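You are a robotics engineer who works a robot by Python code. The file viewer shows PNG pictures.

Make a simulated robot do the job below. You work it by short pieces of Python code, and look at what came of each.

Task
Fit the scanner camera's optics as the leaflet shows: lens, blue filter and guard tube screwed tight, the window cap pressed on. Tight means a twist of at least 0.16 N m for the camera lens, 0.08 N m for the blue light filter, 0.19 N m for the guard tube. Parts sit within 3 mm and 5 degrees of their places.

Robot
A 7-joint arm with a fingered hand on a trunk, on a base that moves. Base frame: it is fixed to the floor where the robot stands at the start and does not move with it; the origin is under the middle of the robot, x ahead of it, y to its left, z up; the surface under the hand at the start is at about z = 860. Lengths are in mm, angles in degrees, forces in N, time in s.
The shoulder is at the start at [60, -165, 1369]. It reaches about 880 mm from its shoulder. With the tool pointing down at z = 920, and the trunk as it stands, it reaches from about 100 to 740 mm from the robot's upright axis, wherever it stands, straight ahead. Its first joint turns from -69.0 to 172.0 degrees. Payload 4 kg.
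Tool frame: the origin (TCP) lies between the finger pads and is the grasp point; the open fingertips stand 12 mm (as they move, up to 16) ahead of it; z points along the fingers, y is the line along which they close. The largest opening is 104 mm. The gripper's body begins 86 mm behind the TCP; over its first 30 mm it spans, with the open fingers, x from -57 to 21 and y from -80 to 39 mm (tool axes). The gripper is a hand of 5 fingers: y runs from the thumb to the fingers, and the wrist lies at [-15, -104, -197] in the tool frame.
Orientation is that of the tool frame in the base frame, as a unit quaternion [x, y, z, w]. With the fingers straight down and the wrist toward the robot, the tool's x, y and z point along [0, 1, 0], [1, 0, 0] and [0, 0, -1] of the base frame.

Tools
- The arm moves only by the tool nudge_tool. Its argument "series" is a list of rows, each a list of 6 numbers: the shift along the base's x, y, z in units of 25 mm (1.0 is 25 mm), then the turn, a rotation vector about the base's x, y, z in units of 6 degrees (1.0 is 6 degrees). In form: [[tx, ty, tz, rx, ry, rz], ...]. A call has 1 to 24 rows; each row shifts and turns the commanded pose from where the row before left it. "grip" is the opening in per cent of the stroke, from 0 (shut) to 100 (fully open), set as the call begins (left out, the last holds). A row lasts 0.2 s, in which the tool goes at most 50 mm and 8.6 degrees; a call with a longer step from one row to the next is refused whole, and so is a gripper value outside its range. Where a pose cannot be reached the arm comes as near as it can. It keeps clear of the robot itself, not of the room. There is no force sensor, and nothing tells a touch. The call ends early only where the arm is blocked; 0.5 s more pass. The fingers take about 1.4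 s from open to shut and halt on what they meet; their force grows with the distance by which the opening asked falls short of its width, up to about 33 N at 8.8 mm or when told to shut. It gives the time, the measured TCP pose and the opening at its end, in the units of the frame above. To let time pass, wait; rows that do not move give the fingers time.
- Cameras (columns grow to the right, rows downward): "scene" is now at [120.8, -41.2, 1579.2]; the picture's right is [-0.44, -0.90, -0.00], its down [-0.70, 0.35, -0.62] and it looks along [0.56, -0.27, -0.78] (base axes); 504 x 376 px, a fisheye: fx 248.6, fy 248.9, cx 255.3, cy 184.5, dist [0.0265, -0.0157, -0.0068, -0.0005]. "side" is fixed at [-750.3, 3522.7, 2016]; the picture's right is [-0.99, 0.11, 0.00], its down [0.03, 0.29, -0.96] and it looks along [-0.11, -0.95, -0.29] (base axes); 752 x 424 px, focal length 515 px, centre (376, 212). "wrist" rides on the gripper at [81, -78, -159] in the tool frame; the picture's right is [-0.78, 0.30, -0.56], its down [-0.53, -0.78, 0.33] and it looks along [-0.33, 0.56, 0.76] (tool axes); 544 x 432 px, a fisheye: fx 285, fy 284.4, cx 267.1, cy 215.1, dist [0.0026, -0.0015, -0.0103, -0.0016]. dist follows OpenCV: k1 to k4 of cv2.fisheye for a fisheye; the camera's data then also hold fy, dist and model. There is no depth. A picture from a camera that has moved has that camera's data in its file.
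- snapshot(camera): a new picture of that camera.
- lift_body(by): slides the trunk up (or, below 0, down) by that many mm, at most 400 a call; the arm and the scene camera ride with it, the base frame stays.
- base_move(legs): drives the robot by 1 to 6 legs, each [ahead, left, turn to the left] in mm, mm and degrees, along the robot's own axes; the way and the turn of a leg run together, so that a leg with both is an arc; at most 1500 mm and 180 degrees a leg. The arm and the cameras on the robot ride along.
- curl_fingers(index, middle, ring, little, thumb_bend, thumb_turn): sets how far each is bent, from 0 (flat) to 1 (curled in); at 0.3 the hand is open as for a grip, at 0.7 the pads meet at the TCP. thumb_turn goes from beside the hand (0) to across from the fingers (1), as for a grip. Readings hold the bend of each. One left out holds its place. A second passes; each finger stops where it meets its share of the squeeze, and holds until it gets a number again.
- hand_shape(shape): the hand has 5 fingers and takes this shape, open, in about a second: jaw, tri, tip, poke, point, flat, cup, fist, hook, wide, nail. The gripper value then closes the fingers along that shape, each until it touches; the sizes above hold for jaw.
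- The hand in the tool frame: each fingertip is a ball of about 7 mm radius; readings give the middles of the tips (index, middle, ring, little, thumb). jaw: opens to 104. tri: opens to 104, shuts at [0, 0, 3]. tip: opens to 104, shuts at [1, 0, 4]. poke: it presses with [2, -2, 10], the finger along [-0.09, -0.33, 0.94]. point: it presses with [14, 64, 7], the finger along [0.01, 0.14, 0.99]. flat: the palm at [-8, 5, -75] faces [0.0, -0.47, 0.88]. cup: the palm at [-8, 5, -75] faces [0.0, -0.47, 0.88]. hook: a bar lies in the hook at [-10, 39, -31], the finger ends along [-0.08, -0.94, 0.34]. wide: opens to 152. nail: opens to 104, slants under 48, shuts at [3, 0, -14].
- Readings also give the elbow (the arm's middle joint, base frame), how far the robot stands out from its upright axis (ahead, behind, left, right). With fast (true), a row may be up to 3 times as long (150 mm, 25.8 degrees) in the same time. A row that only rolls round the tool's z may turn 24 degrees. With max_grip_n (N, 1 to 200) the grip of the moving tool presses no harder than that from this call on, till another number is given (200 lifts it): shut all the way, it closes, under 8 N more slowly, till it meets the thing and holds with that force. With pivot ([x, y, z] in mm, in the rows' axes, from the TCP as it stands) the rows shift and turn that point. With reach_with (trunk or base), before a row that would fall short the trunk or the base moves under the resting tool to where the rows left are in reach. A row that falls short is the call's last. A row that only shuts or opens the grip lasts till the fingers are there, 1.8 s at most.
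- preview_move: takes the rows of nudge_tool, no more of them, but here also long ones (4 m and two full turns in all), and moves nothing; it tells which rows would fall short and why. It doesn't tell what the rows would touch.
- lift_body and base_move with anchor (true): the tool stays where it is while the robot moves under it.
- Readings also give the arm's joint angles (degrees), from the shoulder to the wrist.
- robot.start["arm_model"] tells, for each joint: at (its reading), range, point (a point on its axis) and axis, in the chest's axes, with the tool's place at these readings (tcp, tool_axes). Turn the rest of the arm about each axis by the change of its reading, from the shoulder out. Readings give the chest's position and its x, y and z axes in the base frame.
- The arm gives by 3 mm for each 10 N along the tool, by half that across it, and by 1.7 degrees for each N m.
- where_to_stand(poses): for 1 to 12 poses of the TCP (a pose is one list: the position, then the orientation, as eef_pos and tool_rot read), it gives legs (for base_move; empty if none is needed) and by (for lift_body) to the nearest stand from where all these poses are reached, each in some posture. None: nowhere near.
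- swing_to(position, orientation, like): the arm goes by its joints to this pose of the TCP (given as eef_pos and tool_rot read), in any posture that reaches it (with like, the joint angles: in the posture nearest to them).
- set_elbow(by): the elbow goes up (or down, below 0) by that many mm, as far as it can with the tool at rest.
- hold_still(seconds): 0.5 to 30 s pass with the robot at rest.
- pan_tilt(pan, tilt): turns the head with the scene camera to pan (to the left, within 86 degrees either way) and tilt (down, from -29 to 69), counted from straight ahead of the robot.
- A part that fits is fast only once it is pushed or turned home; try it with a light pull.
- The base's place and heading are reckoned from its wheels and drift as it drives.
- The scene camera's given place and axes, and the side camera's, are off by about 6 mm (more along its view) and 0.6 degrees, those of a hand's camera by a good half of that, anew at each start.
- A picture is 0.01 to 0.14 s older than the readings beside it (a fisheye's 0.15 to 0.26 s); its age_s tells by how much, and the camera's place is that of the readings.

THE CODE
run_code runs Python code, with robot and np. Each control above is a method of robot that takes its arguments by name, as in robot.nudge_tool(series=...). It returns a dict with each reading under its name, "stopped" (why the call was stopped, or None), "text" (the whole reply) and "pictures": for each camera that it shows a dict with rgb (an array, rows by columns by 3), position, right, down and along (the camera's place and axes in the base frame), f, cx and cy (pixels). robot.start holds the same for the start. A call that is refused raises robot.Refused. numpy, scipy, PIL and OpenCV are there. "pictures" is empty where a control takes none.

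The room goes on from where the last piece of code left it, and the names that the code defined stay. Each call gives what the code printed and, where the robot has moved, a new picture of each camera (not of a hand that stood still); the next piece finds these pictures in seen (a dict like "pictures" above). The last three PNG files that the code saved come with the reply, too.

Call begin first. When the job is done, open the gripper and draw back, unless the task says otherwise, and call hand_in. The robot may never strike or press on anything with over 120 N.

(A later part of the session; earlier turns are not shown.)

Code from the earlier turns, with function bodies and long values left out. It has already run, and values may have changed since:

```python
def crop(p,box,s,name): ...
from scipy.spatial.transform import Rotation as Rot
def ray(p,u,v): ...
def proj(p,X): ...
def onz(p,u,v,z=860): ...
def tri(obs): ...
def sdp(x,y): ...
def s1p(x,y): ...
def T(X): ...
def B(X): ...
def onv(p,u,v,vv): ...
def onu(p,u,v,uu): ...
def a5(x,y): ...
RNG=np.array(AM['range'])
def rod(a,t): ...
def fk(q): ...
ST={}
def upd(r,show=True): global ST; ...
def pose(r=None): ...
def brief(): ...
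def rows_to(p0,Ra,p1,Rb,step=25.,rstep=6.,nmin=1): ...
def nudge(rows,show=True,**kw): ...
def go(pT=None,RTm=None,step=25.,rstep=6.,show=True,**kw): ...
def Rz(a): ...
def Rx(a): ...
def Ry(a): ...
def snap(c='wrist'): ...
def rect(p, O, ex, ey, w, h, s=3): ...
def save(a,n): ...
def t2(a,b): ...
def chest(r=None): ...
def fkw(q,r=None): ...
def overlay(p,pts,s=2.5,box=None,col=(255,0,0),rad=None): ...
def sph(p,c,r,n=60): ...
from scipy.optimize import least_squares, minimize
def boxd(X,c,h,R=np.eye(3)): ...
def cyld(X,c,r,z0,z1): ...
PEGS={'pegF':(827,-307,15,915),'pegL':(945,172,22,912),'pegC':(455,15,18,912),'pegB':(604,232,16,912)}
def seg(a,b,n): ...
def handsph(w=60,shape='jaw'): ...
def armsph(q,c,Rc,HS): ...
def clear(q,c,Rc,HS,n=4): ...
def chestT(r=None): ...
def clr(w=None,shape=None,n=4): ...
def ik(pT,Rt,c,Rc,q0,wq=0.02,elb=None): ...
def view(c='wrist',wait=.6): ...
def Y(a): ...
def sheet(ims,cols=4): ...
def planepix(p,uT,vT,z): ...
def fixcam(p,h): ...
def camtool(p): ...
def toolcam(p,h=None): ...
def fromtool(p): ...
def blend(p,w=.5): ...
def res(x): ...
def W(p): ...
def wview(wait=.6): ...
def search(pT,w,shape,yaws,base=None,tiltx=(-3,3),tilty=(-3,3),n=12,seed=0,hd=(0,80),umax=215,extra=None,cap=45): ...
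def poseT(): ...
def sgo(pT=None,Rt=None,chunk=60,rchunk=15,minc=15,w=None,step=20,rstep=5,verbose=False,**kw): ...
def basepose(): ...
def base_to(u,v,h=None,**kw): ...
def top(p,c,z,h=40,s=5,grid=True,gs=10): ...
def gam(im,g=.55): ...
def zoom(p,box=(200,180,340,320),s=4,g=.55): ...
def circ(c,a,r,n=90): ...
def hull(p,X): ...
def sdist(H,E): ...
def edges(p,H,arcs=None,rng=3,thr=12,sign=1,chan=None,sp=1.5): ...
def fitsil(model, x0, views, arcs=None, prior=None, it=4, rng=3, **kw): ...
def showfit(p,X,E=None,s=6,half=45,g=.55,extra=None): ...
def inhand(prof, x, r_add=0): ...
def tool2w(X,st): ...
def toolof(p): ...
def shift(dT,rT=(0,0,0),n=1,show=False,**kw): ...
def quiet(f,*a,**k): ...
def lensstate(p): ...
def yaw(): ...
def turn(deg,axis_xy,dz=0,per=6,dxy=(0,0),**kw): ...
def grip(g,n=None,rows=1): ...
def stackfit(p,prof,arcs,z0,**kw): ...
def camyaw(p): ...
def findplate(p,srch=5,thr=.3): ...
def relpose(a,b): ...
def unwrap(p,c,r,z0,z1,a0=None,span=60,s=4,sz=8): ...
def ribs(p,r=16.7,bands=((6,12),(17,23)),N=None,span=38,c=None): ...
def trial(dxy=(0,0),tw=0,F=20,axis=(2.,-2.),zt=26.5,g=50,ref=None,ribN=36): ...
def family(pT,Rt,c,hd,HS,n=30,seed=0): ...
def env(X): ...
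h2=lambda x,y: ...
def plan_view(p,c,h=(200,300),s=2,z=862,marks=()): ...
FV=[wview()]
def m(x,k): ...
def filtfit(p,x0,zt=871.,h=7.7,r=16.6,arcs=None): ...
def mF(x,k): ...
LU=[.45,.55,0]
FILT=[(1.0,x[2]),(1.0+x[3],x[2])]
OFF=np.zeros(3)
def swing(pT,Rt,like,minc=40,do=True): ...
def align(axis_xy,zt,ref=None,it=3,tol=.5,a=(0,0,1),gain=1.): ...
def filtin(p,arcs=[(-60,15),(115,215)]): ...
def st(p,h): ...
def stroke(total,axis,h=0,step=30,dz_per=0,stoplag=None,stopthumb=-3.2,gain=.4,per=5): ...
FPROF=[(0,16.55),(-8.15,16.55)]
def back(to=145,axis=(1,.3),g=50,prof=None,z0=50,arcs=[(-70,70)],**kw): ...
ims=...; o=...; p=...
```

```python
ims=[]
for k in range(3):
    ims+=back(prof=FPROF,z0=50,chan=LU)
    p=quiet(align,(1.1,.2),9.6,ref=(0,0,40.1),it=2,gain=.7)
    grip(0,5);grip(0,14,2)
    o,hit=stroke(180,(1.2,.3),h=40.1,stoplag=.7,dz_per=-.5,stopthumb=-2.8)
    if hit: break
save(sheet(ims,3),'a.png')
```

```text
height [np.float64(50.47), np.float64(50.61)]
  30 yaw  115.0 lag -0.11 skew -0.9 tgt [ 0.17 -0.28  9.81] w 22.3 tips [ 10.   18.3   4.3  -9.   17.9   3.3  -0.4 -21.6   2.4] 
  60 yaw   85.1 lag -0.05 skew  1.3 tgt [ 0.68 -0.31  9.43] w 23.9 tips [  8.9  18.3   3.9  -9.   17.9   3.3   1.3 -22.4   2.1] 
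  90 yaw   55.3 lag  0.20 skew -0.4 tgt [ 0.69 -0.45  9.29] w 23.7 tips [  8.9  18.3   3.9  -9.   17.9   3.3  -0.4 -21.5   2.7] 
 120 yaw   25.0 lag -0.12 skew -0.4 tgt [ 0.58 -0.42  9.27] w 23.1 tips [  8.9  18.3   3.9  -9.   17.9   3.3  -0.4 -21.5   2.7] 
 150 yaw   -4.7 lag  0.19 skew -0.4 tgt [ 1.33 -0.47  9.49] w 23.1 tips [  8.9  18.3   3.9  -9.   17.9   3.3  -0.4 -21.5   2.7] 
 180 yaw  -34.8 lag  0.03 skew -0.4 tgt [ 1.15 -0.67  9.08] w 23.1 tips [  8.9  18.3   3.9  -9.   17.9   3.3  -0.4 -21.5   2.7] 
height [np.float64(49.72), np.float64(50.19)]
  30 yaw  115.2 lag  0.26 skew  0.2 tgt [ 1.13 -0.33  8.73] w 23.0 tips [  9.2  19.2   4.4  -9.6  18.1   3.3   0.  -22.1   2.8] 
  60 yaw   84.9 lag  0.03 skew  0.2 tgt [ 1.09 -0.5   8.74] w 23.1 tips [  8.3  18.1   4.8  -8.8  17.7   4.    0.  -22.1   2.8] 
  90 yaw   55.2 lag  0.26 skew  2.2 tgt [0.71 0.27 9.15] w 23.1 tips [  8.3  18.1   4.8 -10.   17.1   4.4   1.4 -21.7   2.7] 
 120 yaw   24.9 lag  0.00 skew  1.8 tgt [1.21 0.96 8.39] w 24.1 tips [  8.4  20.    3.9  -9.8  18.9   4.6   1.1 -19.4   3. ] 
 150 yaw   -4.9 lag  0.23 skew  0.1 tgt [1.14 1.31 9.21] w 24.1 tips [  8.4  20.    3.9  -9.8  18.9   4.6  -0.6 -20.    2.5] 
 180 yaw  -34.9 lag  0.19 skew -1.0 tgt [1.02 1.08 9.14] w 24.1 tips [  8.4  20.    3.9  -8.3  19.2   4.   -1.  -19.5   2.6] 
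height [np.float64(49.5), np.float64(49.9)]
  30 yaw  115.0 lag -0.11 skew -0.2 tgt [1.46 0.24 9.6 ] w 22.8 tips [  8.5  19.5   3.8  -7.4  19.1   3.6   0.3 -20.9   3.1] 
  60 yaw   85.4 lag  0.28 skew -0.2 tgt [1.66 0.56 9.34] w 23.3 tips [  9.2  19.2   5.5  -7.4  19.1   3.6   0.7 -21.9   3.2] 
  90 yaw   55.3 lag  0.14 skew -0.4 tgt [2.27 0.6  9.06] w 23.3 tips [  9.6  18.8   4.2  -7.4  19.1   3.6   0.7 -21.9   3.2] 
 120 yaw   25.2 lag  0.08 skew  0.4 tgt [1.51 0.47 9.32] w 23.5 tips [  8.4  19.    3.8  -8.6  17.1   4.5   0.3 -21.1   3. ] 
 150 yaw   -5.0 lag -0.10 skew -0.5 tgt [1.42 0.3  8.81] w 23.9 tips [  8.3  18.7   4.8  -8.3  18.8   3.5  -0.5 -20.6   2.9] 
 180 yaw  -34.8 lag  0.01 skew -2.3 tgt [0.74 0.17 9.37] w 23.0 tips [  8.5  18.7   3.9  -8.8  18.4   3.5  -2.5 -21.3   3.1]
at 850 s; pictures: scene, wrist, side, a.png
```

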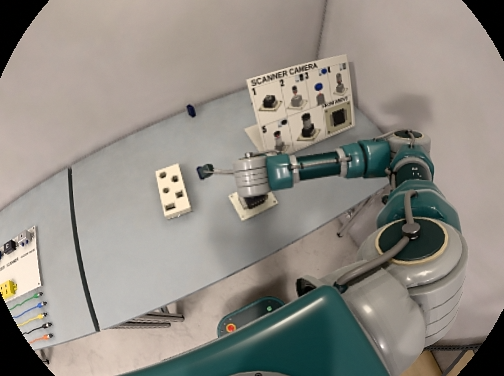

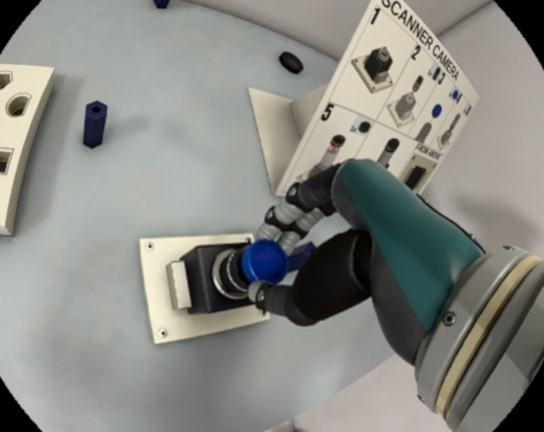

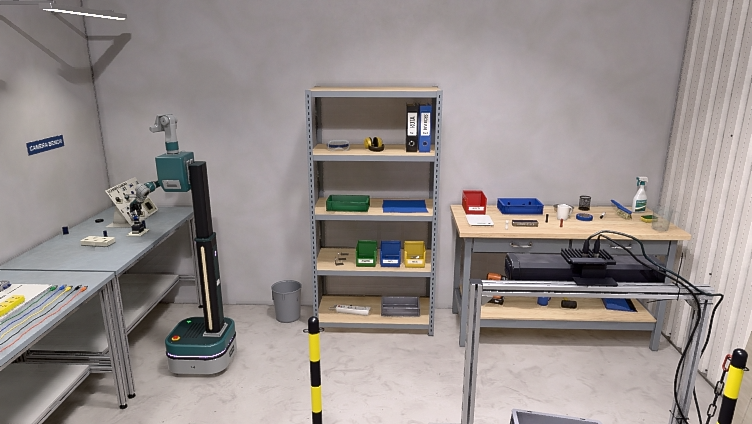

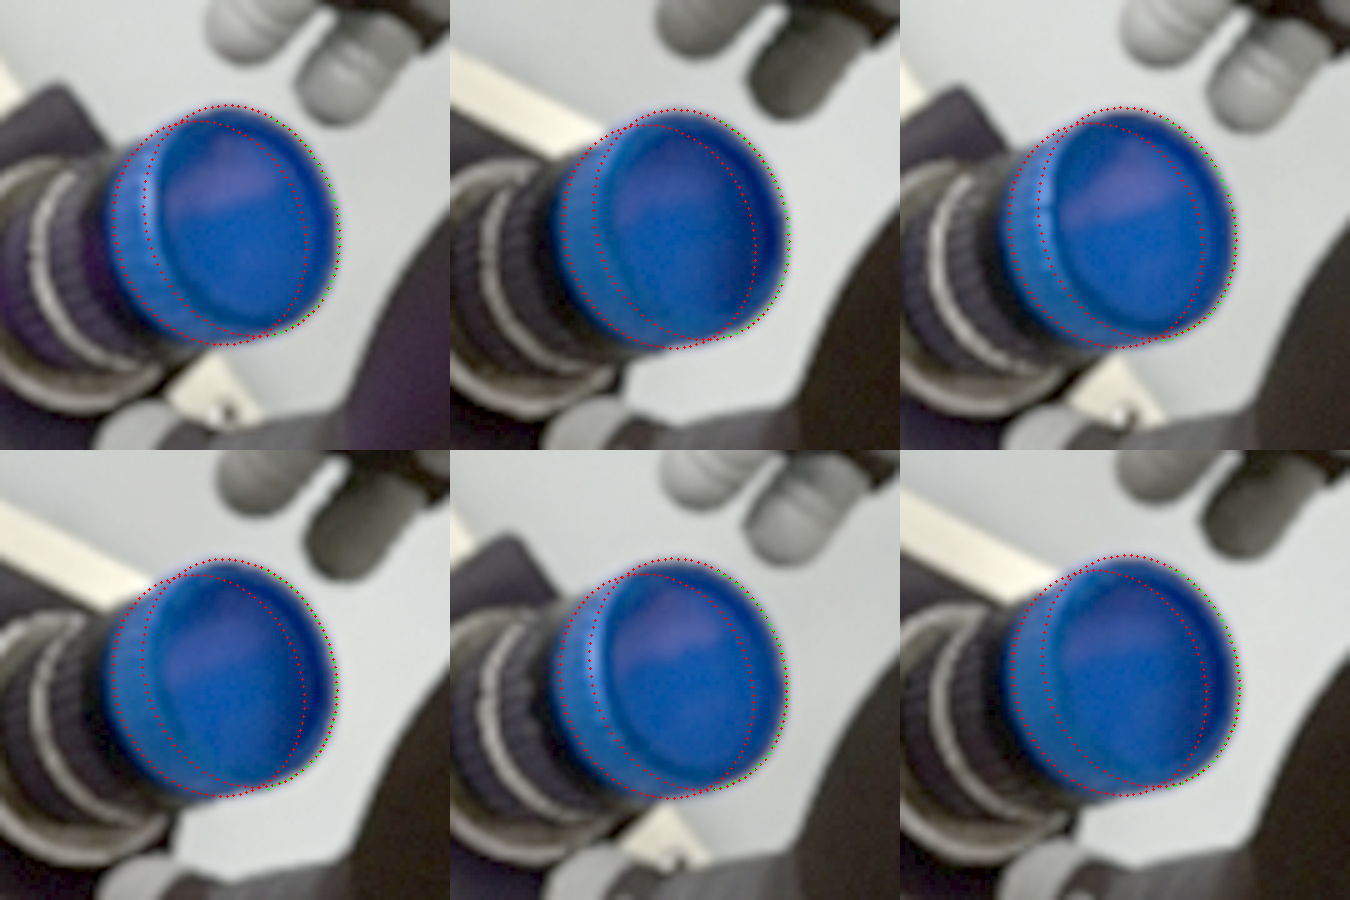

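```python
a=wview();grip(50);b=wview();relpose(a,b)
turn(95,(1,.3),per=8)
def trial(tw,F,axis,zt,h,g=50,prof=None,z0=0,**kw):
    p=quiet(align,axis,zt,ref=(0,0,h),it=3,tol=.7,gain=.7)
    grip(0,5);grip(0,F,2)
    turn(-tw,axis,per=4)
    a=wview(.7);ma=quiet(findplate,a);tp,tR=toolof(a);tips=np.array(ST['fingertips'])[[0,1,4]]
    grip(g);b=wview(.7)
    print('trial',tw,F,'tgt',tR.T@(ma[:3]+[0,0,h]-tp),'tips',tips[:,:2].ravel())
    x=relpose(a,b);print('   twist about %.2f N m'%(-x[5]/1.7))
    turn(tw,axis,per=8);return a,b
tt=[trial(14,14,(1.1,.2),9.4,40.1),trial(14,14,(1.1,.2),9.4,40.1)]
p=wview();x,im=stackfit(p,FPROF,[(-70,70)],49.5,chan=LU)
save(sheet([zoom(q,(205,205,315,315),4) for t in tt for q in t],4),'a.png')
```

```text
rel (tool axes) shift [-0.89 -0.52  0.55] rot(bench axes) [-0.05  0.21 -0.12] n 82 med 0.02 sd yaw 0.011
trial 14 14 tgt [0.51 0.26 9.05] tips [  9.5  17.2  -8.8  19.7  -0.7 -20.8]
  rel (tool axes) shift [-0.24 -0.02  0.95] rot(bench axes) [-0.04  0.06 -0.26] n 66 med 0.06 sd yaw 0.014
   twist about 0.15 N m
trial 14 14 tgt [ 1.21  0.22 10.38] tips [ 10.3  17.6  -9.5  18.1  -2.3 -21.2]
  rel (tool axes) shift [-0.4  -0.41 -0.62] rot(bench axes) [-0.05 -0.03 -0.25] n 59 med 0.07 sd yaw 0.014
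   twist about 0.14 N m
fit [49.13  0.   -0.03] n [38] med|r| 0.1
at 877 s; pictures: scene, wrist, side, a.png
```

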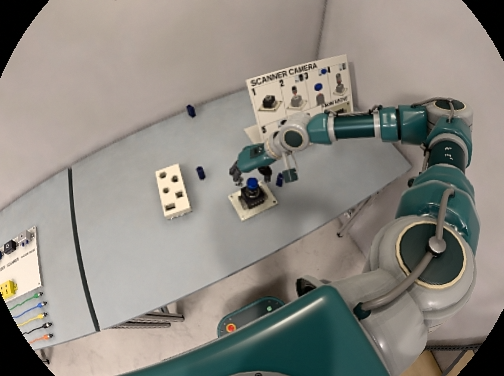

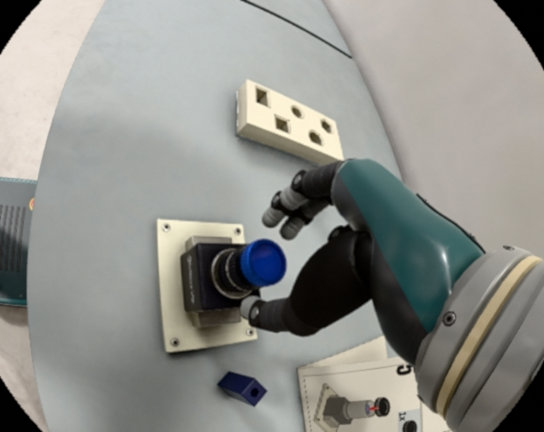

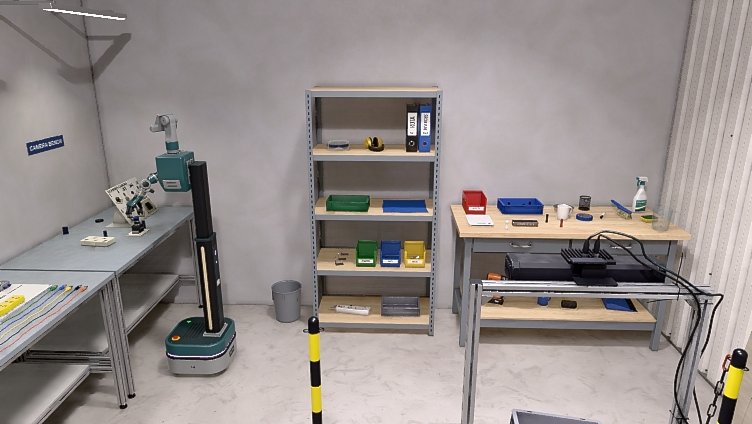

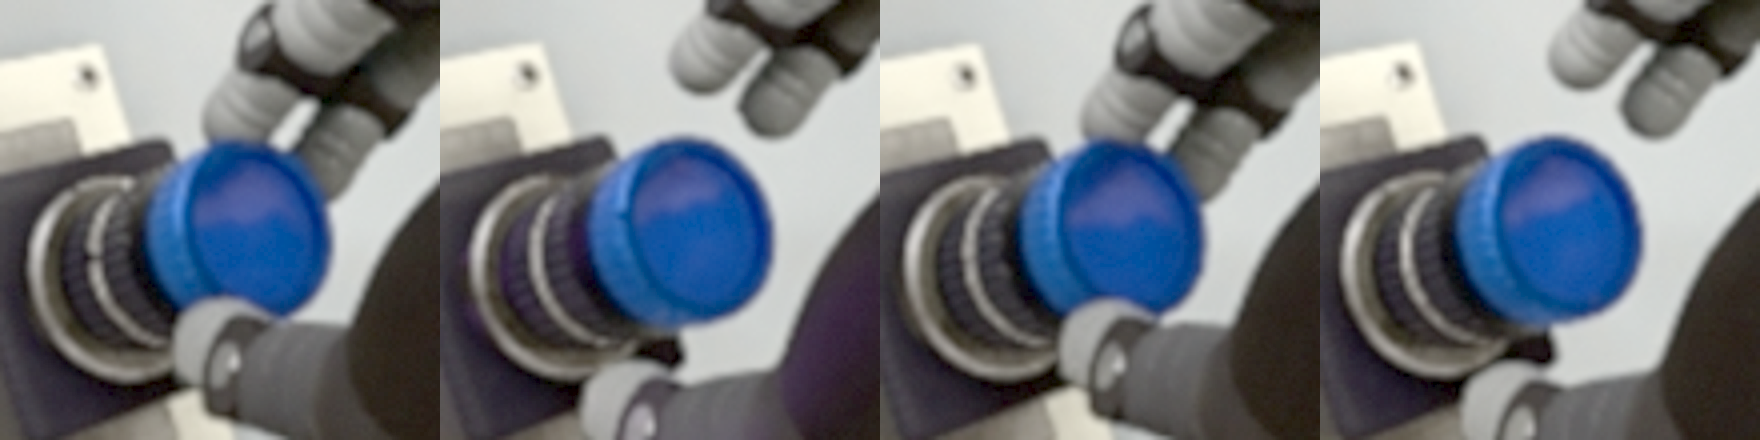

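```python
tt.append(trial(14,19,(1.1,.2),10.3,40.1))
for N in (30,36,40,48):
    print(N,[ribs(t[1],r=16.5,bands=((43,48),),N=N,span=45) for t in tt])
print([ribs(t[1],r=16.5,bands=((43,48),),span=45) for t in tt],'lens',[ribs(t[1],bands=((6,12),),N=36) for t in tt])
ims=[]
for t in tt:
    c=quiet(findplate,t[1])[:3];a,im=unwrap(t[1],c,16.5,36,52,span=70,s=6,sz=12);ims.append(gam(im,.8))
save(sheet(ims,1),'a.png')
```

```text
trial 14 19 tgt [ 0.3  -0.26  9.84] tips [  8.7  18.5  -8.9  19.2  -2.6 -20.4]
  rel (tool axes) shift [-1.65 -0.23 -0.41] rot(bench axes) [-0.09 -0.06 -0.37] n 58 med 0.07 sd yaw 0.015
   twist about 0.22 N m
30 [[(30, 0.8, 1.0)], [(30, 1.1, 2.5)], [(30, 1.2, 3.1)]]
36 [[(36, 1.0, 1.4)], [(36, 1.5, 1.7)], [(36, 1.7, 1.6)]]
40 [[(40, 0.3, 8.8)], [(40, 0.7, 0.7)], [(40, 1.0, 0.7)]]
48 [[(48, 0.3, 3.8)], [(48, 0.2, 0.3)], [(48, 0.3, 6.8)]]
[[(33, 1.2, 6.9)], [(34, 1.7, 2.2)], [(35, 1.7, 7.0)]] lens [[(36, 1.8, 8.1)], [(36, 1.5, 8.3)], [(36, 1.3, 8.2)]]
at 886 s; pictures: scene, wrist, side, a.png
```

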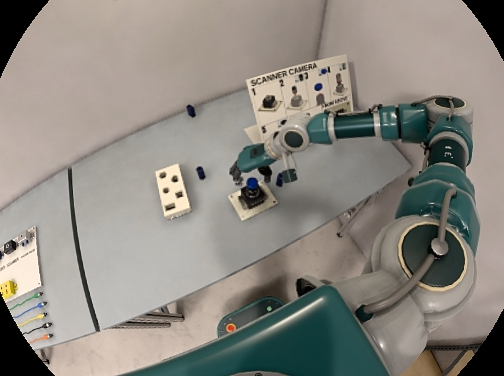

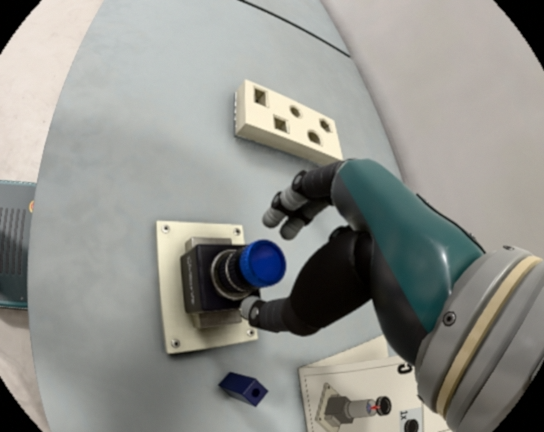

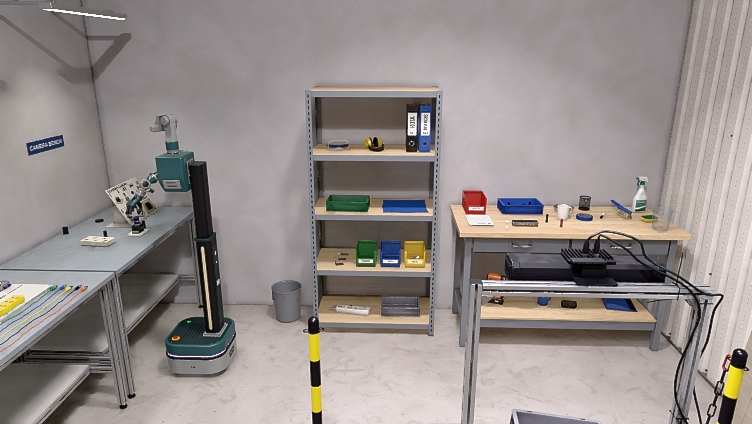

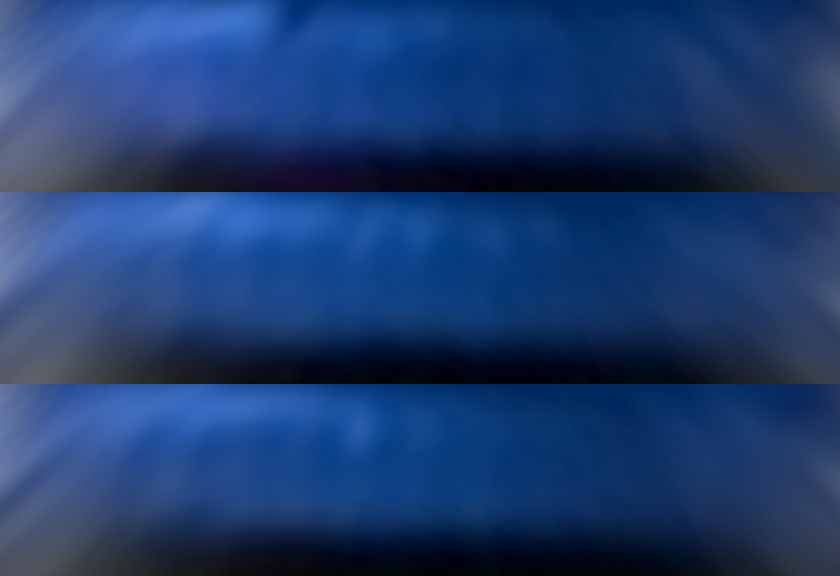

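```python
shift([0,0,60],n=6)
sgo([480,100,1230],Y(10),chunk=130,rchunk=30)
PEGS['stack']=(461,130,38,977)
_env2=env
def env(X):
    d=_env2(X);d['right']=d['right']+4;d['back']=d['back']+6;return d
def search(pT,w,shape,yaws,base=None,tiltx=(-3,3),tilty=(-3,3),n=12,seed=0,hd=(0,80),umax=215,cap=45,vmin=-130,show=8):
    HS=handsph(w,shape);rng=np.random.default_rng(seed);out=[]
    def unpack(x): return x[:7],np.array([x[7],x[8],x[9]])*10,Rz(x[10])
    def f(x):
        q,c,Rc=unpack(x)
        p,R,X,r,nm=armsph(q,c,Rc,HS);Rt=Y(x[11])@Rx(x[12])@Ry(x[13])
        d=np.minimum(np.min(list(env(X).values()),0),X[:,2]-860+15)-r
        corner=130*(abs(np.cos(np.radians(x[10])))+abs(np.sin(np.radians(x[10]))))-130
        return np.r_[8*(p-pT),1500*Rot.from_matrix(R@Rt.T).as_rotvec(),np.maximum(cap-d,0)**2/cap*.7,3*max(0,c[0]+corner-umax),3*max(0,vmin-(c[1]-corner+30)),.5*max(0,30-q[3]),.02*x[12],.02*x[13],.1*np.maximum(np.abs(q-RNG.mean(1))-(RNG[:,1]-RNG[:,0])/2+20,0)]
    lo=np.r_[RNG[:,0]+3,-20,-16,110,hd[0],yaws[0],tiltx[0],tilty[0]];hi=np.r_[RNG[:,1]-3,26,40,139,hd[1],yaws[1],tiltx[1],tilty[1]]
    if base is not None:
        for i,b in zip((7,8,10),(base[0]/10,base[1]/10,base[2])): lo[i]=b-.01;hi[i]=b+.01
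    for i in range(n):
        x0=lo+(hi-lo)*rng.uniform(.1,.9,14);x0[:7]=np.array([60,80,-90,50,90*rng.choice([-1,1]),0,0])+rng.normal(0,1,7)*[40,25,30,20,40,50,80];x0=np.clip(x0,lo+1e-3,hi-1e-3)
        s=least_squares(f,x0,bounds=(lo,hi),max_nfev=80,x_scale=10.)
        out.append((s.cost,s.x,np.linalg.norm(s.fun[:6])/8))
    out.sort(key=lambda o:o[0]);seen_=[]
    for cst,x,e in out:
        if any(np.abs(x[11:]-y).max()<8 for y in seen_): continue
        seen_.append(x[11:]);q,c,Rc=unpack(x);print(round(cst),'e',round(e,1),'q',q.round(),'base',c.round(),round(x[10]),'yaw,tx,ty',x[11:].round(),clear(q,c,Rc,HS,5))
        if len(seen_)>=show: break
    return out
oT=search(np.array([728,-464,912.]),62,'tri',(-200,200),n=90,hd=(0,95),tiltx=(-10,10),tilty=(-70,70))
```

```text
t 890.4 stop None | tcpT [ 482.31   99.88 1227.3 ] zT [-0.001, -0.002, -1.0] yT [0.985, 0.173, -0.001] w 52.0 q [96.6, 77.4, -86.9, 130.3, 71.0, -69.9, 46.7] elbT [ 173.7  -170.43 1387.3 ] chestz 1376.7 base [72.0, 315.6, -8.9]
   clr [('fing-gL', 211), ('fing-leaf', 216), ('palm-gL', 233), ('palm-leaf', 245)]
37 e 0.1 q [152.  92.  83.  55.  -4.  73. -14.] base [ 195. -140. 1293.] 80 yaw,tx,ty [181. -10.  28.] [('palm-gR', 26), ('cam-right', 31), ('palm-leaf', 33), ('flange-gR', 34), ('fing-right', 34)]
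38 e 0.1 q [-29.  92. -87.  55. -14.  75.  -9.] base [ 187. -132. 1284.] 75 yaw,tx,ty [-179.  -10.   28.] [('palm-gR', 26), ('cam-right', 31), ('palm-leaf', 33), ('flange-gR', 34), ('fing-right', 34)]
185 e 0.1 q [ 79.  49. 144.  50.  25.  73.   6.] base [ 162. -106. 1335.] 46 yaw,tx,ty [159.  10.  32.] [('palm-gR', 25), ('fore-leaf', 26), ('thumb-right', 26), ('cam-right', 26), ('fing-gR', 29)]
1183 e 0.0 q [ -30.   94. -125.   42.  -73.  -72. -120.] base [ 140.  142. 1166.] 48 yaw,tx,ty [ 24.   4. -18.] [('fore-right', 11), ('flange-leaf', 12), ('palm-leaf', 13), ('wrist-leaf', 15), ('wrist-right', 16)]
1293 e 0.1 q [  13.  101.  -94.   41. -134.  -30. -105.] base [ -53.    2. 1184.] 50 yaw,tx,ty [ 21.  -7. -21.] [('palm-leaf', 8), ('flange-leaf', 10), ('fore-right', 15), ('wrist-right', 17), ('fing-right', 19)]
11785 e 0.2 q [   9.   59.  134.   69. -108. -108.  124.] base [ 205. -150. 1123.] 85 yaw,tx,ty [173. -10.  36.] [('upper-leaf', -40), ('elbow-leaf', -24), ('elbow-gL', -18), ('upper-gL', -17), ('palm-gR', 23)]
18378 e 1.9 q [ 54.  95. -92.  61.  35. -46.  41.] base [  -6.   58. 1186.] 41 yaw,tx,ty [ -7.  -1. -53.] [('wrist-leaf', -29), ('flange-leaf', -28), ('wrist-gR', -25), ('flange-gR', -25), ('fore-leaf', -24)]
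18955 e 2.1 q [  72.  105. -115.   55. -128.   80. -148.] base [  88.   40. 1144.] 58 yaw,tx,ty [-40.  10. -70.] [('fore-leaf', -39), ('flange-gR', 11), ('fore-gR', 13), ('fing-right', 13), ('thumb-gR', 16)]
at 890 s; pictures: scene, wrist, side
```

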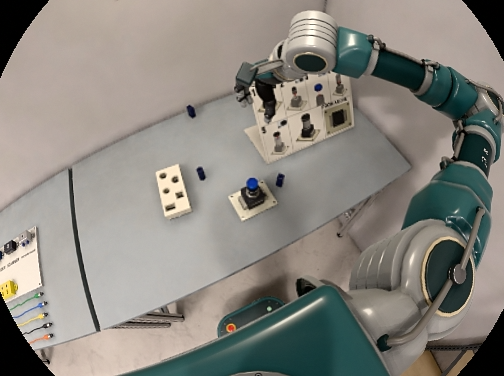

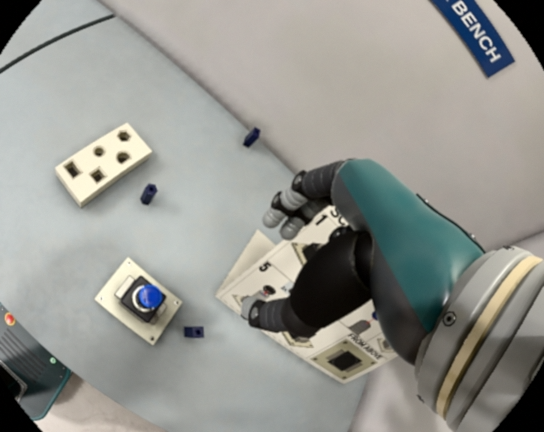

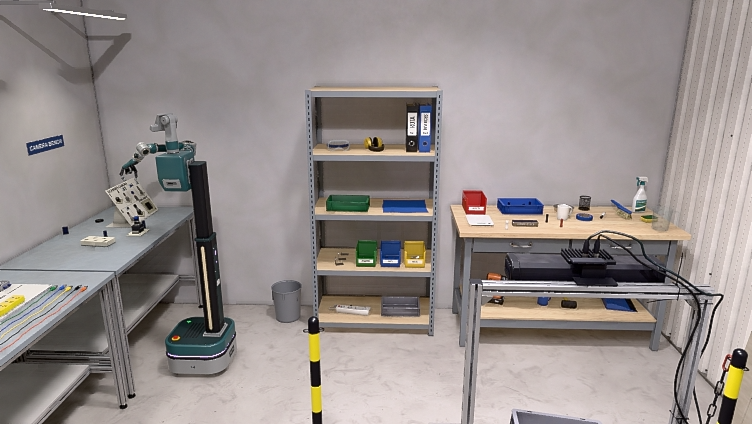

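```python
OF=np.array([0,4.5,0])
def lines(p,segs,s=3,box=None,off=OF):
    pts=[B(q+off) for a,b in segs for q in seg(a,b,25)]
    q=dict(p);q['rgb']=gam(p['rgb'],.7)
    return overlay(q,pts,s,box)
SEG=[((746,-327,863),(693,-327,1090)),((563,-409,860),(715,-409,1120)),((715,-409,1120),(715,15,1120)),((755,-409,863),(755,15,863)),((755,-409,863),(563,-409,863)),((728,-464,860),(728,-464,926)),((983,-514,860),(500,-514,860)),((990,-514,860),(990,-514,1200))]
save(lines(FV[0],SEG,4,(100,180,400,432)),'a.png');save(lines(FV[2],SEG,4,(150,140,450,432)),'b.png')
```

```text
at 890 s; pictures: a.png, b.png
```

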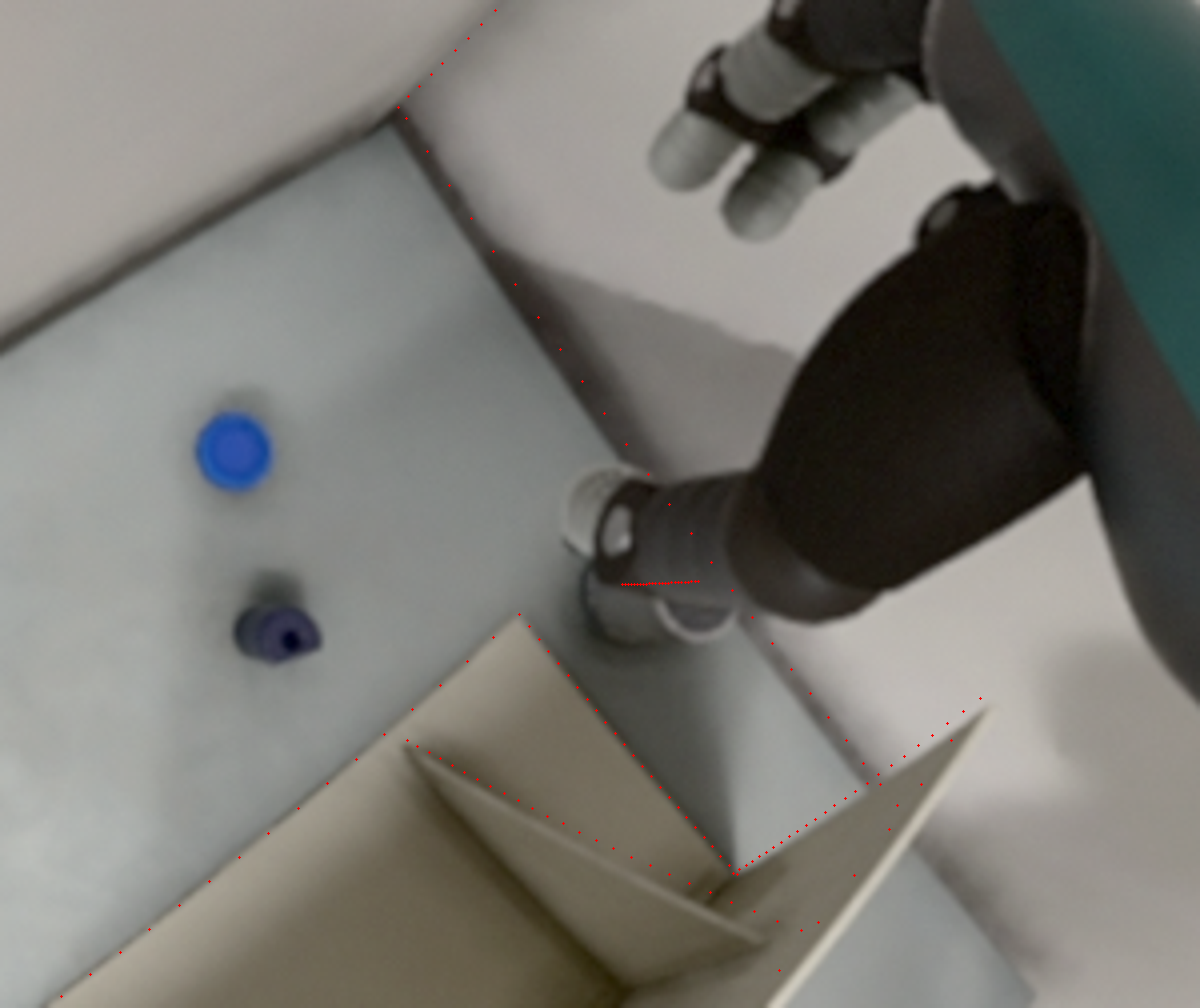

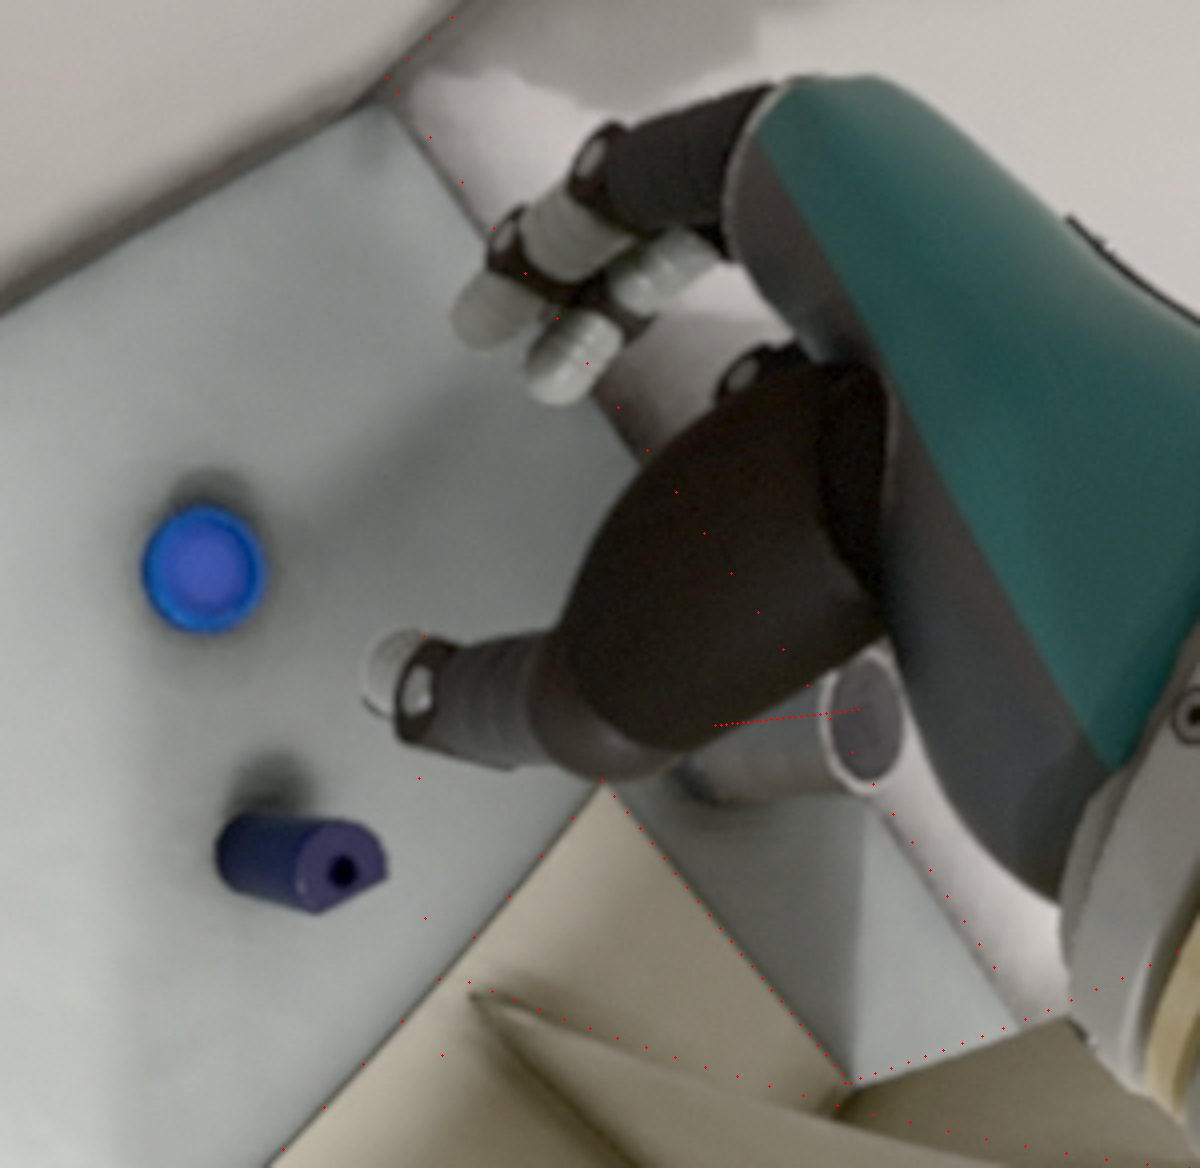

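```python
HS=handsph(64,'tri');Rc=Rz(75)
for cz in (1290,1370):
  c=np.array([188,-125,cz])+Rc@[0,-6,0]
  for yw,tx,ty in [(180,-10,28),(180,0,28),(176,0,26),(180,-5,25)]:
    Rt=Y(yw)@Rx(tx)@Ry(ty);q=np.array([20,92,-130,55,-14,75,-9.]);print('cz',cz,yw,tx,ty)
    for P in ([728,-464,910],[728,-464,943],[780,-460,950],[830,-450,960],[830,-440,1080],[830,-420,1200]):
        q,e=ik(np.array(P,float),Rt,c,Rc,q,wq=.01);print('    ',P,q.round(),round(e,1),(c+Rc@fk(q)[2][3]).round(),clear(q,c,Rc,HS,3))
```

```text
cz 1290 180 -10 28
     [728, -464, 910] [  18.   92. -131.   56.  -17.   74.   -7.] 0.0 [ 689. -208. 1282.] [('palm-gR', 26), ('cam-right', 31), ('palm-leaf', 34)]
     [728, -464, 943] [  18.   98. -126.   60.  -24.   75.   -4.] 0.0 [ 685. -218. 1318.] [('palm-leaf', 18), ('fing-leaf', 22), ('palm-gR', 27)]
     [780, -460, 950] [  14.   90. -130.   42.  -14.   86.  -11.] 0.0 [ 690. -206. 1273.] [('fore-back', 31), ('wrist-back', 35), ('cam-right', 35)]
     [830, -450, 960] [ -16.   76. -118.    7.    4.  106.  -16.] 5.1 [ 668. -229. 1197.] [('fore-back', -12), ('wrist-back', -9), ('elbow-leaf', 13)]
     [830, -440, 1080] [ -17.   99. -103.   34.  -12.  101.  -18.] 0.0 [ 692. -192. 1325.] [('fore-back', -19), ('wrist-back', -16), ('cam-back', 16)]
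     [830, -420, 1200] [ -17.  112. -106.   39.  -13.  108.  -25.] 0.0 [ 681. -168. 1398.] [('fore-back', -19), ('wrist-back', -17), ('cam-back', 16)]
cz 1290 180 0 28
     [728, -464, 910] [  18.   99. -126.   67.  -22.   61.    0.] 0.0 [ 684. -219. 1325.] [('palm-gR', 26), ('palm-leaf', 27), ('flange-gR', 27)]
     [728, -464, 943] [  16.  105. -122.   71.  -26.   63.    1.] 0.0 [ 677. -225. 1357.] [('palm-leaf', 11), ('fing-leaf', 15), ('palm-gR', 26)]
     [780, -460, 950] [  18.  100. -123.   56.  -22.   73.   -2.] 0.0 [ 684. -219. 1327.] [('palm-gR', 32), ('cam-right', 35), ('fing-right', 38)]
     [830, -450, 960] [  15.   91. -127.   37.  -13.   84.   -8.] 0.0 [ 690. -207. 1282.] [('fore-back', 9), ('wrist-back', 12), ('cam-right', 45)]
     [830, -440, 1080] [   6.  110. -107.   50.  -25.   89.   -7.] 0.0 [ 675. -209. 1387.] [('fore-back', 9), ('wrist-back', 12), ('fing-leaf', 48)]
     [830, -420, 1200] [   0.  122. -101.   52.  -27.   98.  -11.] 0.0 [ 651. -192. 1453.] [('fore-back', 9), ('wrist-back', 11), ('cam-back', 48)]
cz 1290 176 0 26
     [728, -464, 910] [  19.   98. -130.   64.  -14.   65.   -4.] 0.0 [ 685. -218. 1316.] [('cam-right', 19), ('palm-leaf', 29), ('palm-gR', 30)]
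     [728, -464, 943] [  17.  103. -125.   67.  -19.   66.   -2.] 0.0 [ 679. -225. 1349.] [('palm-leaf', 13), ('fing-leaf', 17), ('cam-right', 19)]
     [780, -460, 950] [  18.   97. -128.   52.  -13.   76.   -6.] 0.0 [ 686. -217. 1315.] [('cam-right', 23), ('palm-gR', 33), ('fing-gR', 40)]
     [830, -450, 960] [   6.   87. -132.   29.    4.   90.  -12.] 0.0 [ 688. -207. 1257.] [('fore-back', 2), ('wrist-back', 4), ('cam-right', 33)]
     [830, -440, 1080] [  -3.  106. -110.   44.  -12.   92.  -11.] 0.0 [ 683. -198. 1368.] [('fore-back', 2), ('wrist-back', 4), ('cam-right', 43)]
     [830, -420, 1200] [  -7.  118. -107.   46.  -14.  101.  -16.] 0.0 [ 664. -179. 1434.] [('fore-back', 2), ('wrist-back', 3), ('flange-back', 44)]
cz 1290 180 -5 25
     [728, -464, 910] [  19.   96. -131.   61.  -16.   68.   -8.] 0.0 [ 687. -215. 1305.] [('cam-right', 22), ('palm-leaf', 30), ('palm-gR', 31)]
     [728, -464, 943] [  18.  102. -125.   65.  -21.   69.   -6.] 0.0 [ 681. -223. 1339.] [('palm-leaf', 15), ('fing-leaf', 19), ('cam-right', 22)]
     [780, -460, 950] [  17.   95. -129.   48.  -14.   80.  -11.] 0.0 [ 688. -213. 1301.] [('cam-right', 26), ('palm-gR', 35), ('fing-right', 38)]
     [830, -450, 960] [  -4.   82. -129.   21.    7.   96.  -17.] 0.0 [ 683. -212. 1232.] [('fore-back', -6), ('wrist-back', -4), ('cam-back', 32)]
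     [830, -440, 1080] [ -10.  103. -107.   41.  -11.   95.  -18.] 0.0 [ 688. -192. 1352.] [('fore-back', -6), ('wrist-back', -4), ('cam-back', 32)]
     [830, -420, 1200] [ -12.  116. -107.   44.  -12.  104.  -23.] 0.0 [ 672. -172. 1420.] [('fore-back', -6), ('wrist-back', -5), ('cam-back', 32)]
cz 1370 180 -10 28
     [728, -464, 910] [   2.   74. -129.   37.   -0.   78.  -10.] 0.0 [ 674. -201. 1265.] [('palm-gR', 26), ('fore-leaf', 28), ('cam-right', 31)]
     [728, -464, 943] [   7.   82. -128.   46.   -7.   75.   -9.] 0.0 [ 686. -200. 1307.] [('palm-leaf', 18), ('fing-leaf', 22), ('palm-gR', 27)]
     [780, -460, 950] [ -11.   69. -122.   13.    5.   95.  -13.] 0.0 [ 656. -226. 1241.] [('fore-back', 31), ('wrist-back', 35), ('cam-right', 35)]
     [830, -450, 960] [ -11.   70. -119.    7.    2.   97.  -12.] 22.6 [ 657. -224. 1241.] [('fore-back', 10), ('wrist-back', 14), ('fing-gR', 41)]
     [830, -440, 1080] [  -3.   86. -117.   22.  -10.  102.  -15.] 0.0 [ 687. -208. 1333.] [('fore-back', -19), ('wrist-back', -15), ('cam-back', 16)]
     [830, -420, 1200] [  -9.  106. -100.   41.  -21.  103.  -15.] 0.0 [ 686. -187. 1448.] [('fore-back', -19), ('wrist-back', -15), ('cam-back', 16)]
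cz 1370 180 0 28
     [728, -464, 910] [  12.   83. -132.   54.   -4.   61.   -6.] 0.0 [ 687. -197. 1313.] [('palm-gR', 26), ('palm-leaf', 27), ('flange-gR', 27)]
     [728, -464, 943] [  15.   90. -129.   60.  -12.   60.   -3.] 0.0 [ 690. -205. 1353.] [('palm-leaf', 11), ('fing-leaf', 15), ('palm-gR', 26)]
     [780, -460, 950] [  10.   84. -130.   43.   -4.   72.   -7.] 0.0 [ 687. -200. 1318.] [('palm-gR', 32), ('cam-right', 35), ('fing-right', 38)]
     [830, -450, 960] [ -13.   70. -120.    7.   10.   93.   -9.] 1.7 [ 657. -230. 1246.] [('fore-back', 11), ('wrist-back', 14), ('cam-right', 46)]
     [830, -440, 1080] [ -11.   99. -101.   45.  -13.   84.   -8.] 0.0 [ 691. -195. 1403.] [('fore-back', 9), ('wrist-back', 12), ('fing-leaf', 48)]
     [830, -420, 1200] [ -13.  114. -100.   54.  -15.   89.  -12.] 0.0 [ 676. -170. 1491.] [('fore-back', 9), ('wrist-back', 11), ('cam-back', 48)]
cz 1370 176 0 26
     [728, -464, 910] [   7.   81. -131.   50.    4.   65.   -9.] 0.0 [ 685. -201. 1303.] [('cam-right', 19), ('palm-leaf', 29), ('palm-gR', 30)]
     [728, -464, 943] [  10.   88. -129.   56.   -3.   64.   -8.] 0.0 [ 689. -205. 1343.] [('palm-leaf', 13), ('fing-leaf', 17), ('cam-right', 19)]
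     [780, -460, 950] [   3.   81. -129.   37.    6.   77.  -10.] 0.0 [ 683. -205. 1302.] [('cam-right', 23), ('palm-gR', 33), ('fing-gR', 40)]
     [830, -450, 960] [ -16.   70. -120.    7.   15.   94.   -8.] 7.9 [ 656. -235. 1249.] [('fore-back', 12), ('wrist-back', 15), ('cam-right', 37)]
     [830, -440, 1080] [ -12.   96. -105.   38.   -5.   89.  -10.] 0.0 [ 691. -200. 1387.] [('fore-back', 2), ('wrist-back', 4), ('cam-right', 43)]
     [830, -420, 1200] [ -14.  111. -104.   49.   -8.   93.  -13.] 0.0 [ 681. -173. 1476.] [('fore-back', 2), ('wrist-back', 3), ('flange-back', 44)]
cz 1370 180 -5 25
     [728, -464, 910] [   5.   79. -130.   46.    2.   70.  -12.] 0.0 [ 682. -200. 1291.] [('cam-right', 22), ('palm-leaf', 30), ('palm-gR', 31)]
     [728, -464, 943] [   9.   86. -129.   53.   -5.   68.  -11.] 0.0 [ 688. -203. 1331.] [('palm-leaf', 15), ('fing-leaf', 19), ('cam-right', 22)]
     [780, -460, 950] [  -1.   78. -127.   31.    5.   83.  -14.] 0.0 [ 678. -208. 1285.] [('cam-right', 26), ('palm-gR', 35), ('fing-right', 38)]
     [830, -450, 960] [ -14.   70. -120.    7.   10.   95.  -13.] 13.3 [ 656. -231. 1247.] [('fore-back', 11), ('wrist-back', 14), ('cam-right', 42)]
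     [830, -440, 1080] [  -8.   93. -108.   34.  -10.   93.  -14.] 0.0 [ 691. -204. 1371.] [('fore-back', -6), ('wrist-back', -3), ('cam-back', 32)]
     [830, -420, 1200] [ -11.  110. -103.   46.  -14.   97.  -17.] 0.0 [ 682. -180. 1467.] [('fore-back', -6), ('wrist-back', -4), ('cam-back', 32)]
at 890 s; pictures: none, as the robot has not moved
```

```python
TUBE=np.array([728.,-464])
def optway(c,Rc,q,x0,free,HS,tube=True,cap=40):
    # x: u,v,z,yaw,tx,ty
    x0=np.array(x0,float);free=np.array(free,float)
    def f(y):
        qq=y[:7];x=y[7:]
        p,R,X,r,nm=armsph(qq,c,Rc,HS);Rt=Y(x[3])@Rx(x[4])@Ry(x[5])
        d=np.min(list(env(X).values()),0)-r
        e=[8*(p-x[:3]),1500*Rot.from_matrix(R@Rt.T).as_rotvec(),np.maximum(cap-d,0)**2/cap*.7,(x-x0)/free,.02*(qq-q),[.5*max(0,35-qq[3])]]
        if tube: e.append(3*np.maximum(7-(cyld(X-OFF,TUBE,24,860,926)-r),0))
        return np.concatenate(e)
    s=least_squares(f,np.r_[np.clip(q,RNG[:,0]+4,RNG[:,1]-4),x0],bounds=(np.r_[RNG[:,0]+3,[-1e4]*6],np.r_[RNG[:,1]-3,[1e4]*6]),x_scale=10.)
    return s.x[:7],s.x[7:]
c=np.array([188,-125,1320])+Rc@[0,-6,0];q=np.array([18,92,-131,56,-17,74,-7.])
WAY=[]
for x0,free in [([728,-464,910,180,-8,28],[.01,.01,.01,3,1,3]),([740,-464,938,180,-10,28],[.01,.3,3,3,3,3]),([765,-460,945,180,-8,28],[.01,3,5,3,3,3]),([790,-455,960,180,-3,25],[10,10,.1,3,3,3]),([800,-440,1020,180,0,20],[10,10,.1,3,3,3]),([800,-440,1080,180,0,20],[10,10,.1,3,3,3]),([800,-420,1140,180,0,15],[10,10,.1,3,3,3]),([780,-400,1200,180,0,10],[10,10,.1,3,3,3])]:
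    q,x=optway(c,Rc,q,x0,free,HS,tube=len(WAY)>0);WAY.append(x);X=armsph(q,c,Rc,HS);print(x.round(),q.round(),clear(q,c,Rc,HS,4),'tube',(cyld(X[2],TUBE,24,860,926)-X[3]).min().round())
```

```text
[ 728. -464.  910.  181.   -9.   27.] [  15.   87. -132.   53.  -11.   72.   -9.] [('palm-gR', 27), ('cam-right', 31), ('flange-gR', 32), ('palm-leaf', 33)] tube 4.0
[ 740. -464.  939.  181.  -14.   28.] [  14.   85. -133.   46.  -12.   82.  -11.] [('palm-gR', 31), ('palm-leaf', 33), ('cam-right', 34), ('fing-right', 34)] tube 7.0
[ 765. -461.  945.  181.   -8.   28.] [  16.   89. -131.   47.  -14.   79.   -9.] [('palm-gR', 33), ('cam-right', 36), ('fing-right', 37), ('fing-gR', 42)] tube 8.0
[ 790. -456.  960.  181.   -3.   26.] [  18.   92. -129.   47.  -15.   77.   -9.] [('palm-gR', 35), ('cam-right', 36), ('fing-gR', 39), ('fing-right', 41)] tube 20.0
[ 807. -438. 1020.  181.    1.   21.] [  17.  104. -118.   53.  -21.   79.   -9.] [('palm-leaf', 34), ('fore-back', 35), ('cam-right', 37), ('fing-leaf', 38)] tube 82.0
[ 818. -438. 1080.  181.    4.   21.] [  16.  113. -112.   57.  -25.   81.   -8.] [('fing-leaf', 34), ('fore-back', 34), ('palm-leaf', 37), ('wrist-back', 37)] tube 141.0
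[ 802. -418. 1140.  180.    0.   16.] [  15.  120. -108.   59.  -25.   90.  -12.] [('fing-leaf', 37), ('cam-right', 37), ('fore-back', 38), ('wrist-back', 40)] tube 203.0
[ 780. -400. 1200.  180.   -0.   10.] [  14.  130. -105.   65.  -24.   95.  -16.] [('cam-right', 38), ('fore-back', 58), ('wrist-back', 60), ('fing-leaf', 69)] tube 265.0
at 890 s; pictures: none, as the robot has not moved
```

```python
c=np.array([188,-125,1370])+Rc@[0,-6,0];q=np.array([14,130,-105,65,-24,95,-16.])
for P,yw in [([780,-400,1200],180),([740,-300,1250],180),([700,-150,1280],180),([660,0,1280],180),([620,100,1280],180)]:
    q,e=ik(np.array(P,float),Y(yw)@Ry(10 if P[1]<-350 else 0),c,Rc,q,wq=.01);print(P,q.round(),round(e,1),(c+Rc@fk(q)[2][3]).round(),clear(q,c,Rc,HS,2))
qlike=q.copy()
upd(robot.base_move(legs=[[0,0,float(75-basepose()[2])]]));b=basepose();print(b)
PS=np.array([620,100,1280])+[b[0]-188,b[1]+125,0]
swing(PS,Y(180),qlike,do=False)
```

```text
[780, -400, 1200] [  16.  125. -107.   66.  -24.   90.  -14.] 0.0 [ 627. -237. 1545.] [('cam-right', 37), ('fore-back', 59)]
[740, -300, 1250] [ 12. 140. -95.  84. -19.  92. -10.] 0.0 [ 576. -223. 1611.] [('fore-back', 99), ('wrist-back', 101)]
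[700, -150, 1280] [ 14. 147. -71. 100. -17.  92.  16.] 0.0 [ 541. -219. 1640.] [('fore-back', 139), ('wrist-back', 140)]
[660, 0, 1280] [  2. 147. -47. 105.  -5.  85.  33.] 0.0 [ 554. -156. 1649.] [('thumb-leaf', 146), ('fing-leaf', 170)]
[620, 100, 1280] [ -8. 147. -29. 104.   1.  80.  44.] 0.0 [ 564. -105. 1646.] [('thumb-gL', 173), ('thumb-leaf', 175)]
t 893.9 stop None | tcpT [ 348.34  713.07 1228.4 ] zT [0.004, -0.004, -1.0] yT [0.075, 0.997, -0.004] w 52.0 q [96.6, 77.4, -86.9, 130.4, 71.0, -70.0, 46.7] elbT [ 539.55  345.76 1388.3 ] chestz 1377.8 base [73.2, 314.7, 66.4]
[ 23.07 322.28  75.4 ]
swing to [ -7. 146. -31. 104.   1.  79.  43.] e 0.0 worst ('elbow-gL', 248) dev 157 tilt 41
at 894 s; pictures: scene, wrist, side
```

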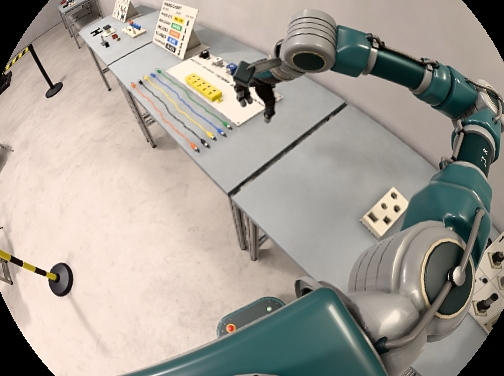

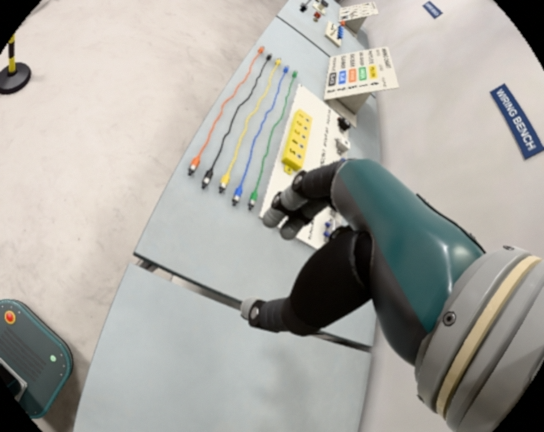

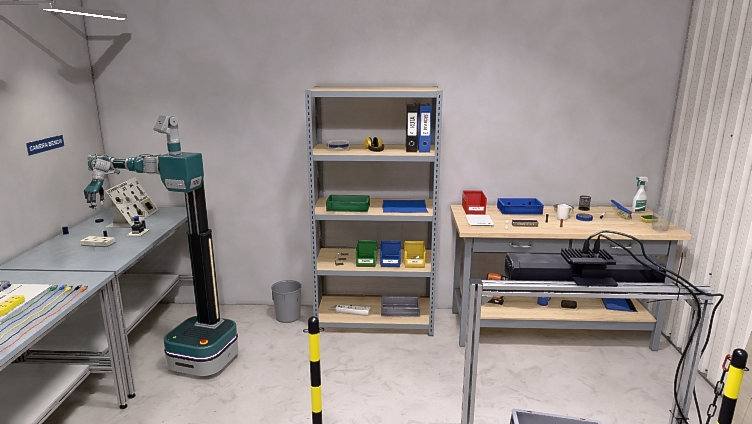

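```python
PS=np.array([735,-270,1235])+[b[0]-188,b[1]+125,0]
swing(PS,Y(180),[14,135,-95,86,-19,90,-8])
print(clr())
```

```text
swing to [ 13. 139. -92.  88. -18.  89.  -6.] e 0.0 worst ('cam-gL', 183) dev 254 tilt 37
t 899.0 stop None | tcpT [ 569.12  177.62 1235.2 ] zT [0.0, 0.0, -1.0] yT [-1.0, 0.001, 0.0] w 52.0 q [12.2, 140.0, -91.7, 89.3, -18.2, 88.0, -5.1] elbT [ 407.16  227.29 1621.7 ] chestz 1377.2 base [73.2, 314.6, 66.3]
[('thumb-leaf', 216), ('flange-gL', 224), ('palm-gL', 227), ('thumb-gL', 228)]
at 899 s; pictures: scene, wrist, side
```

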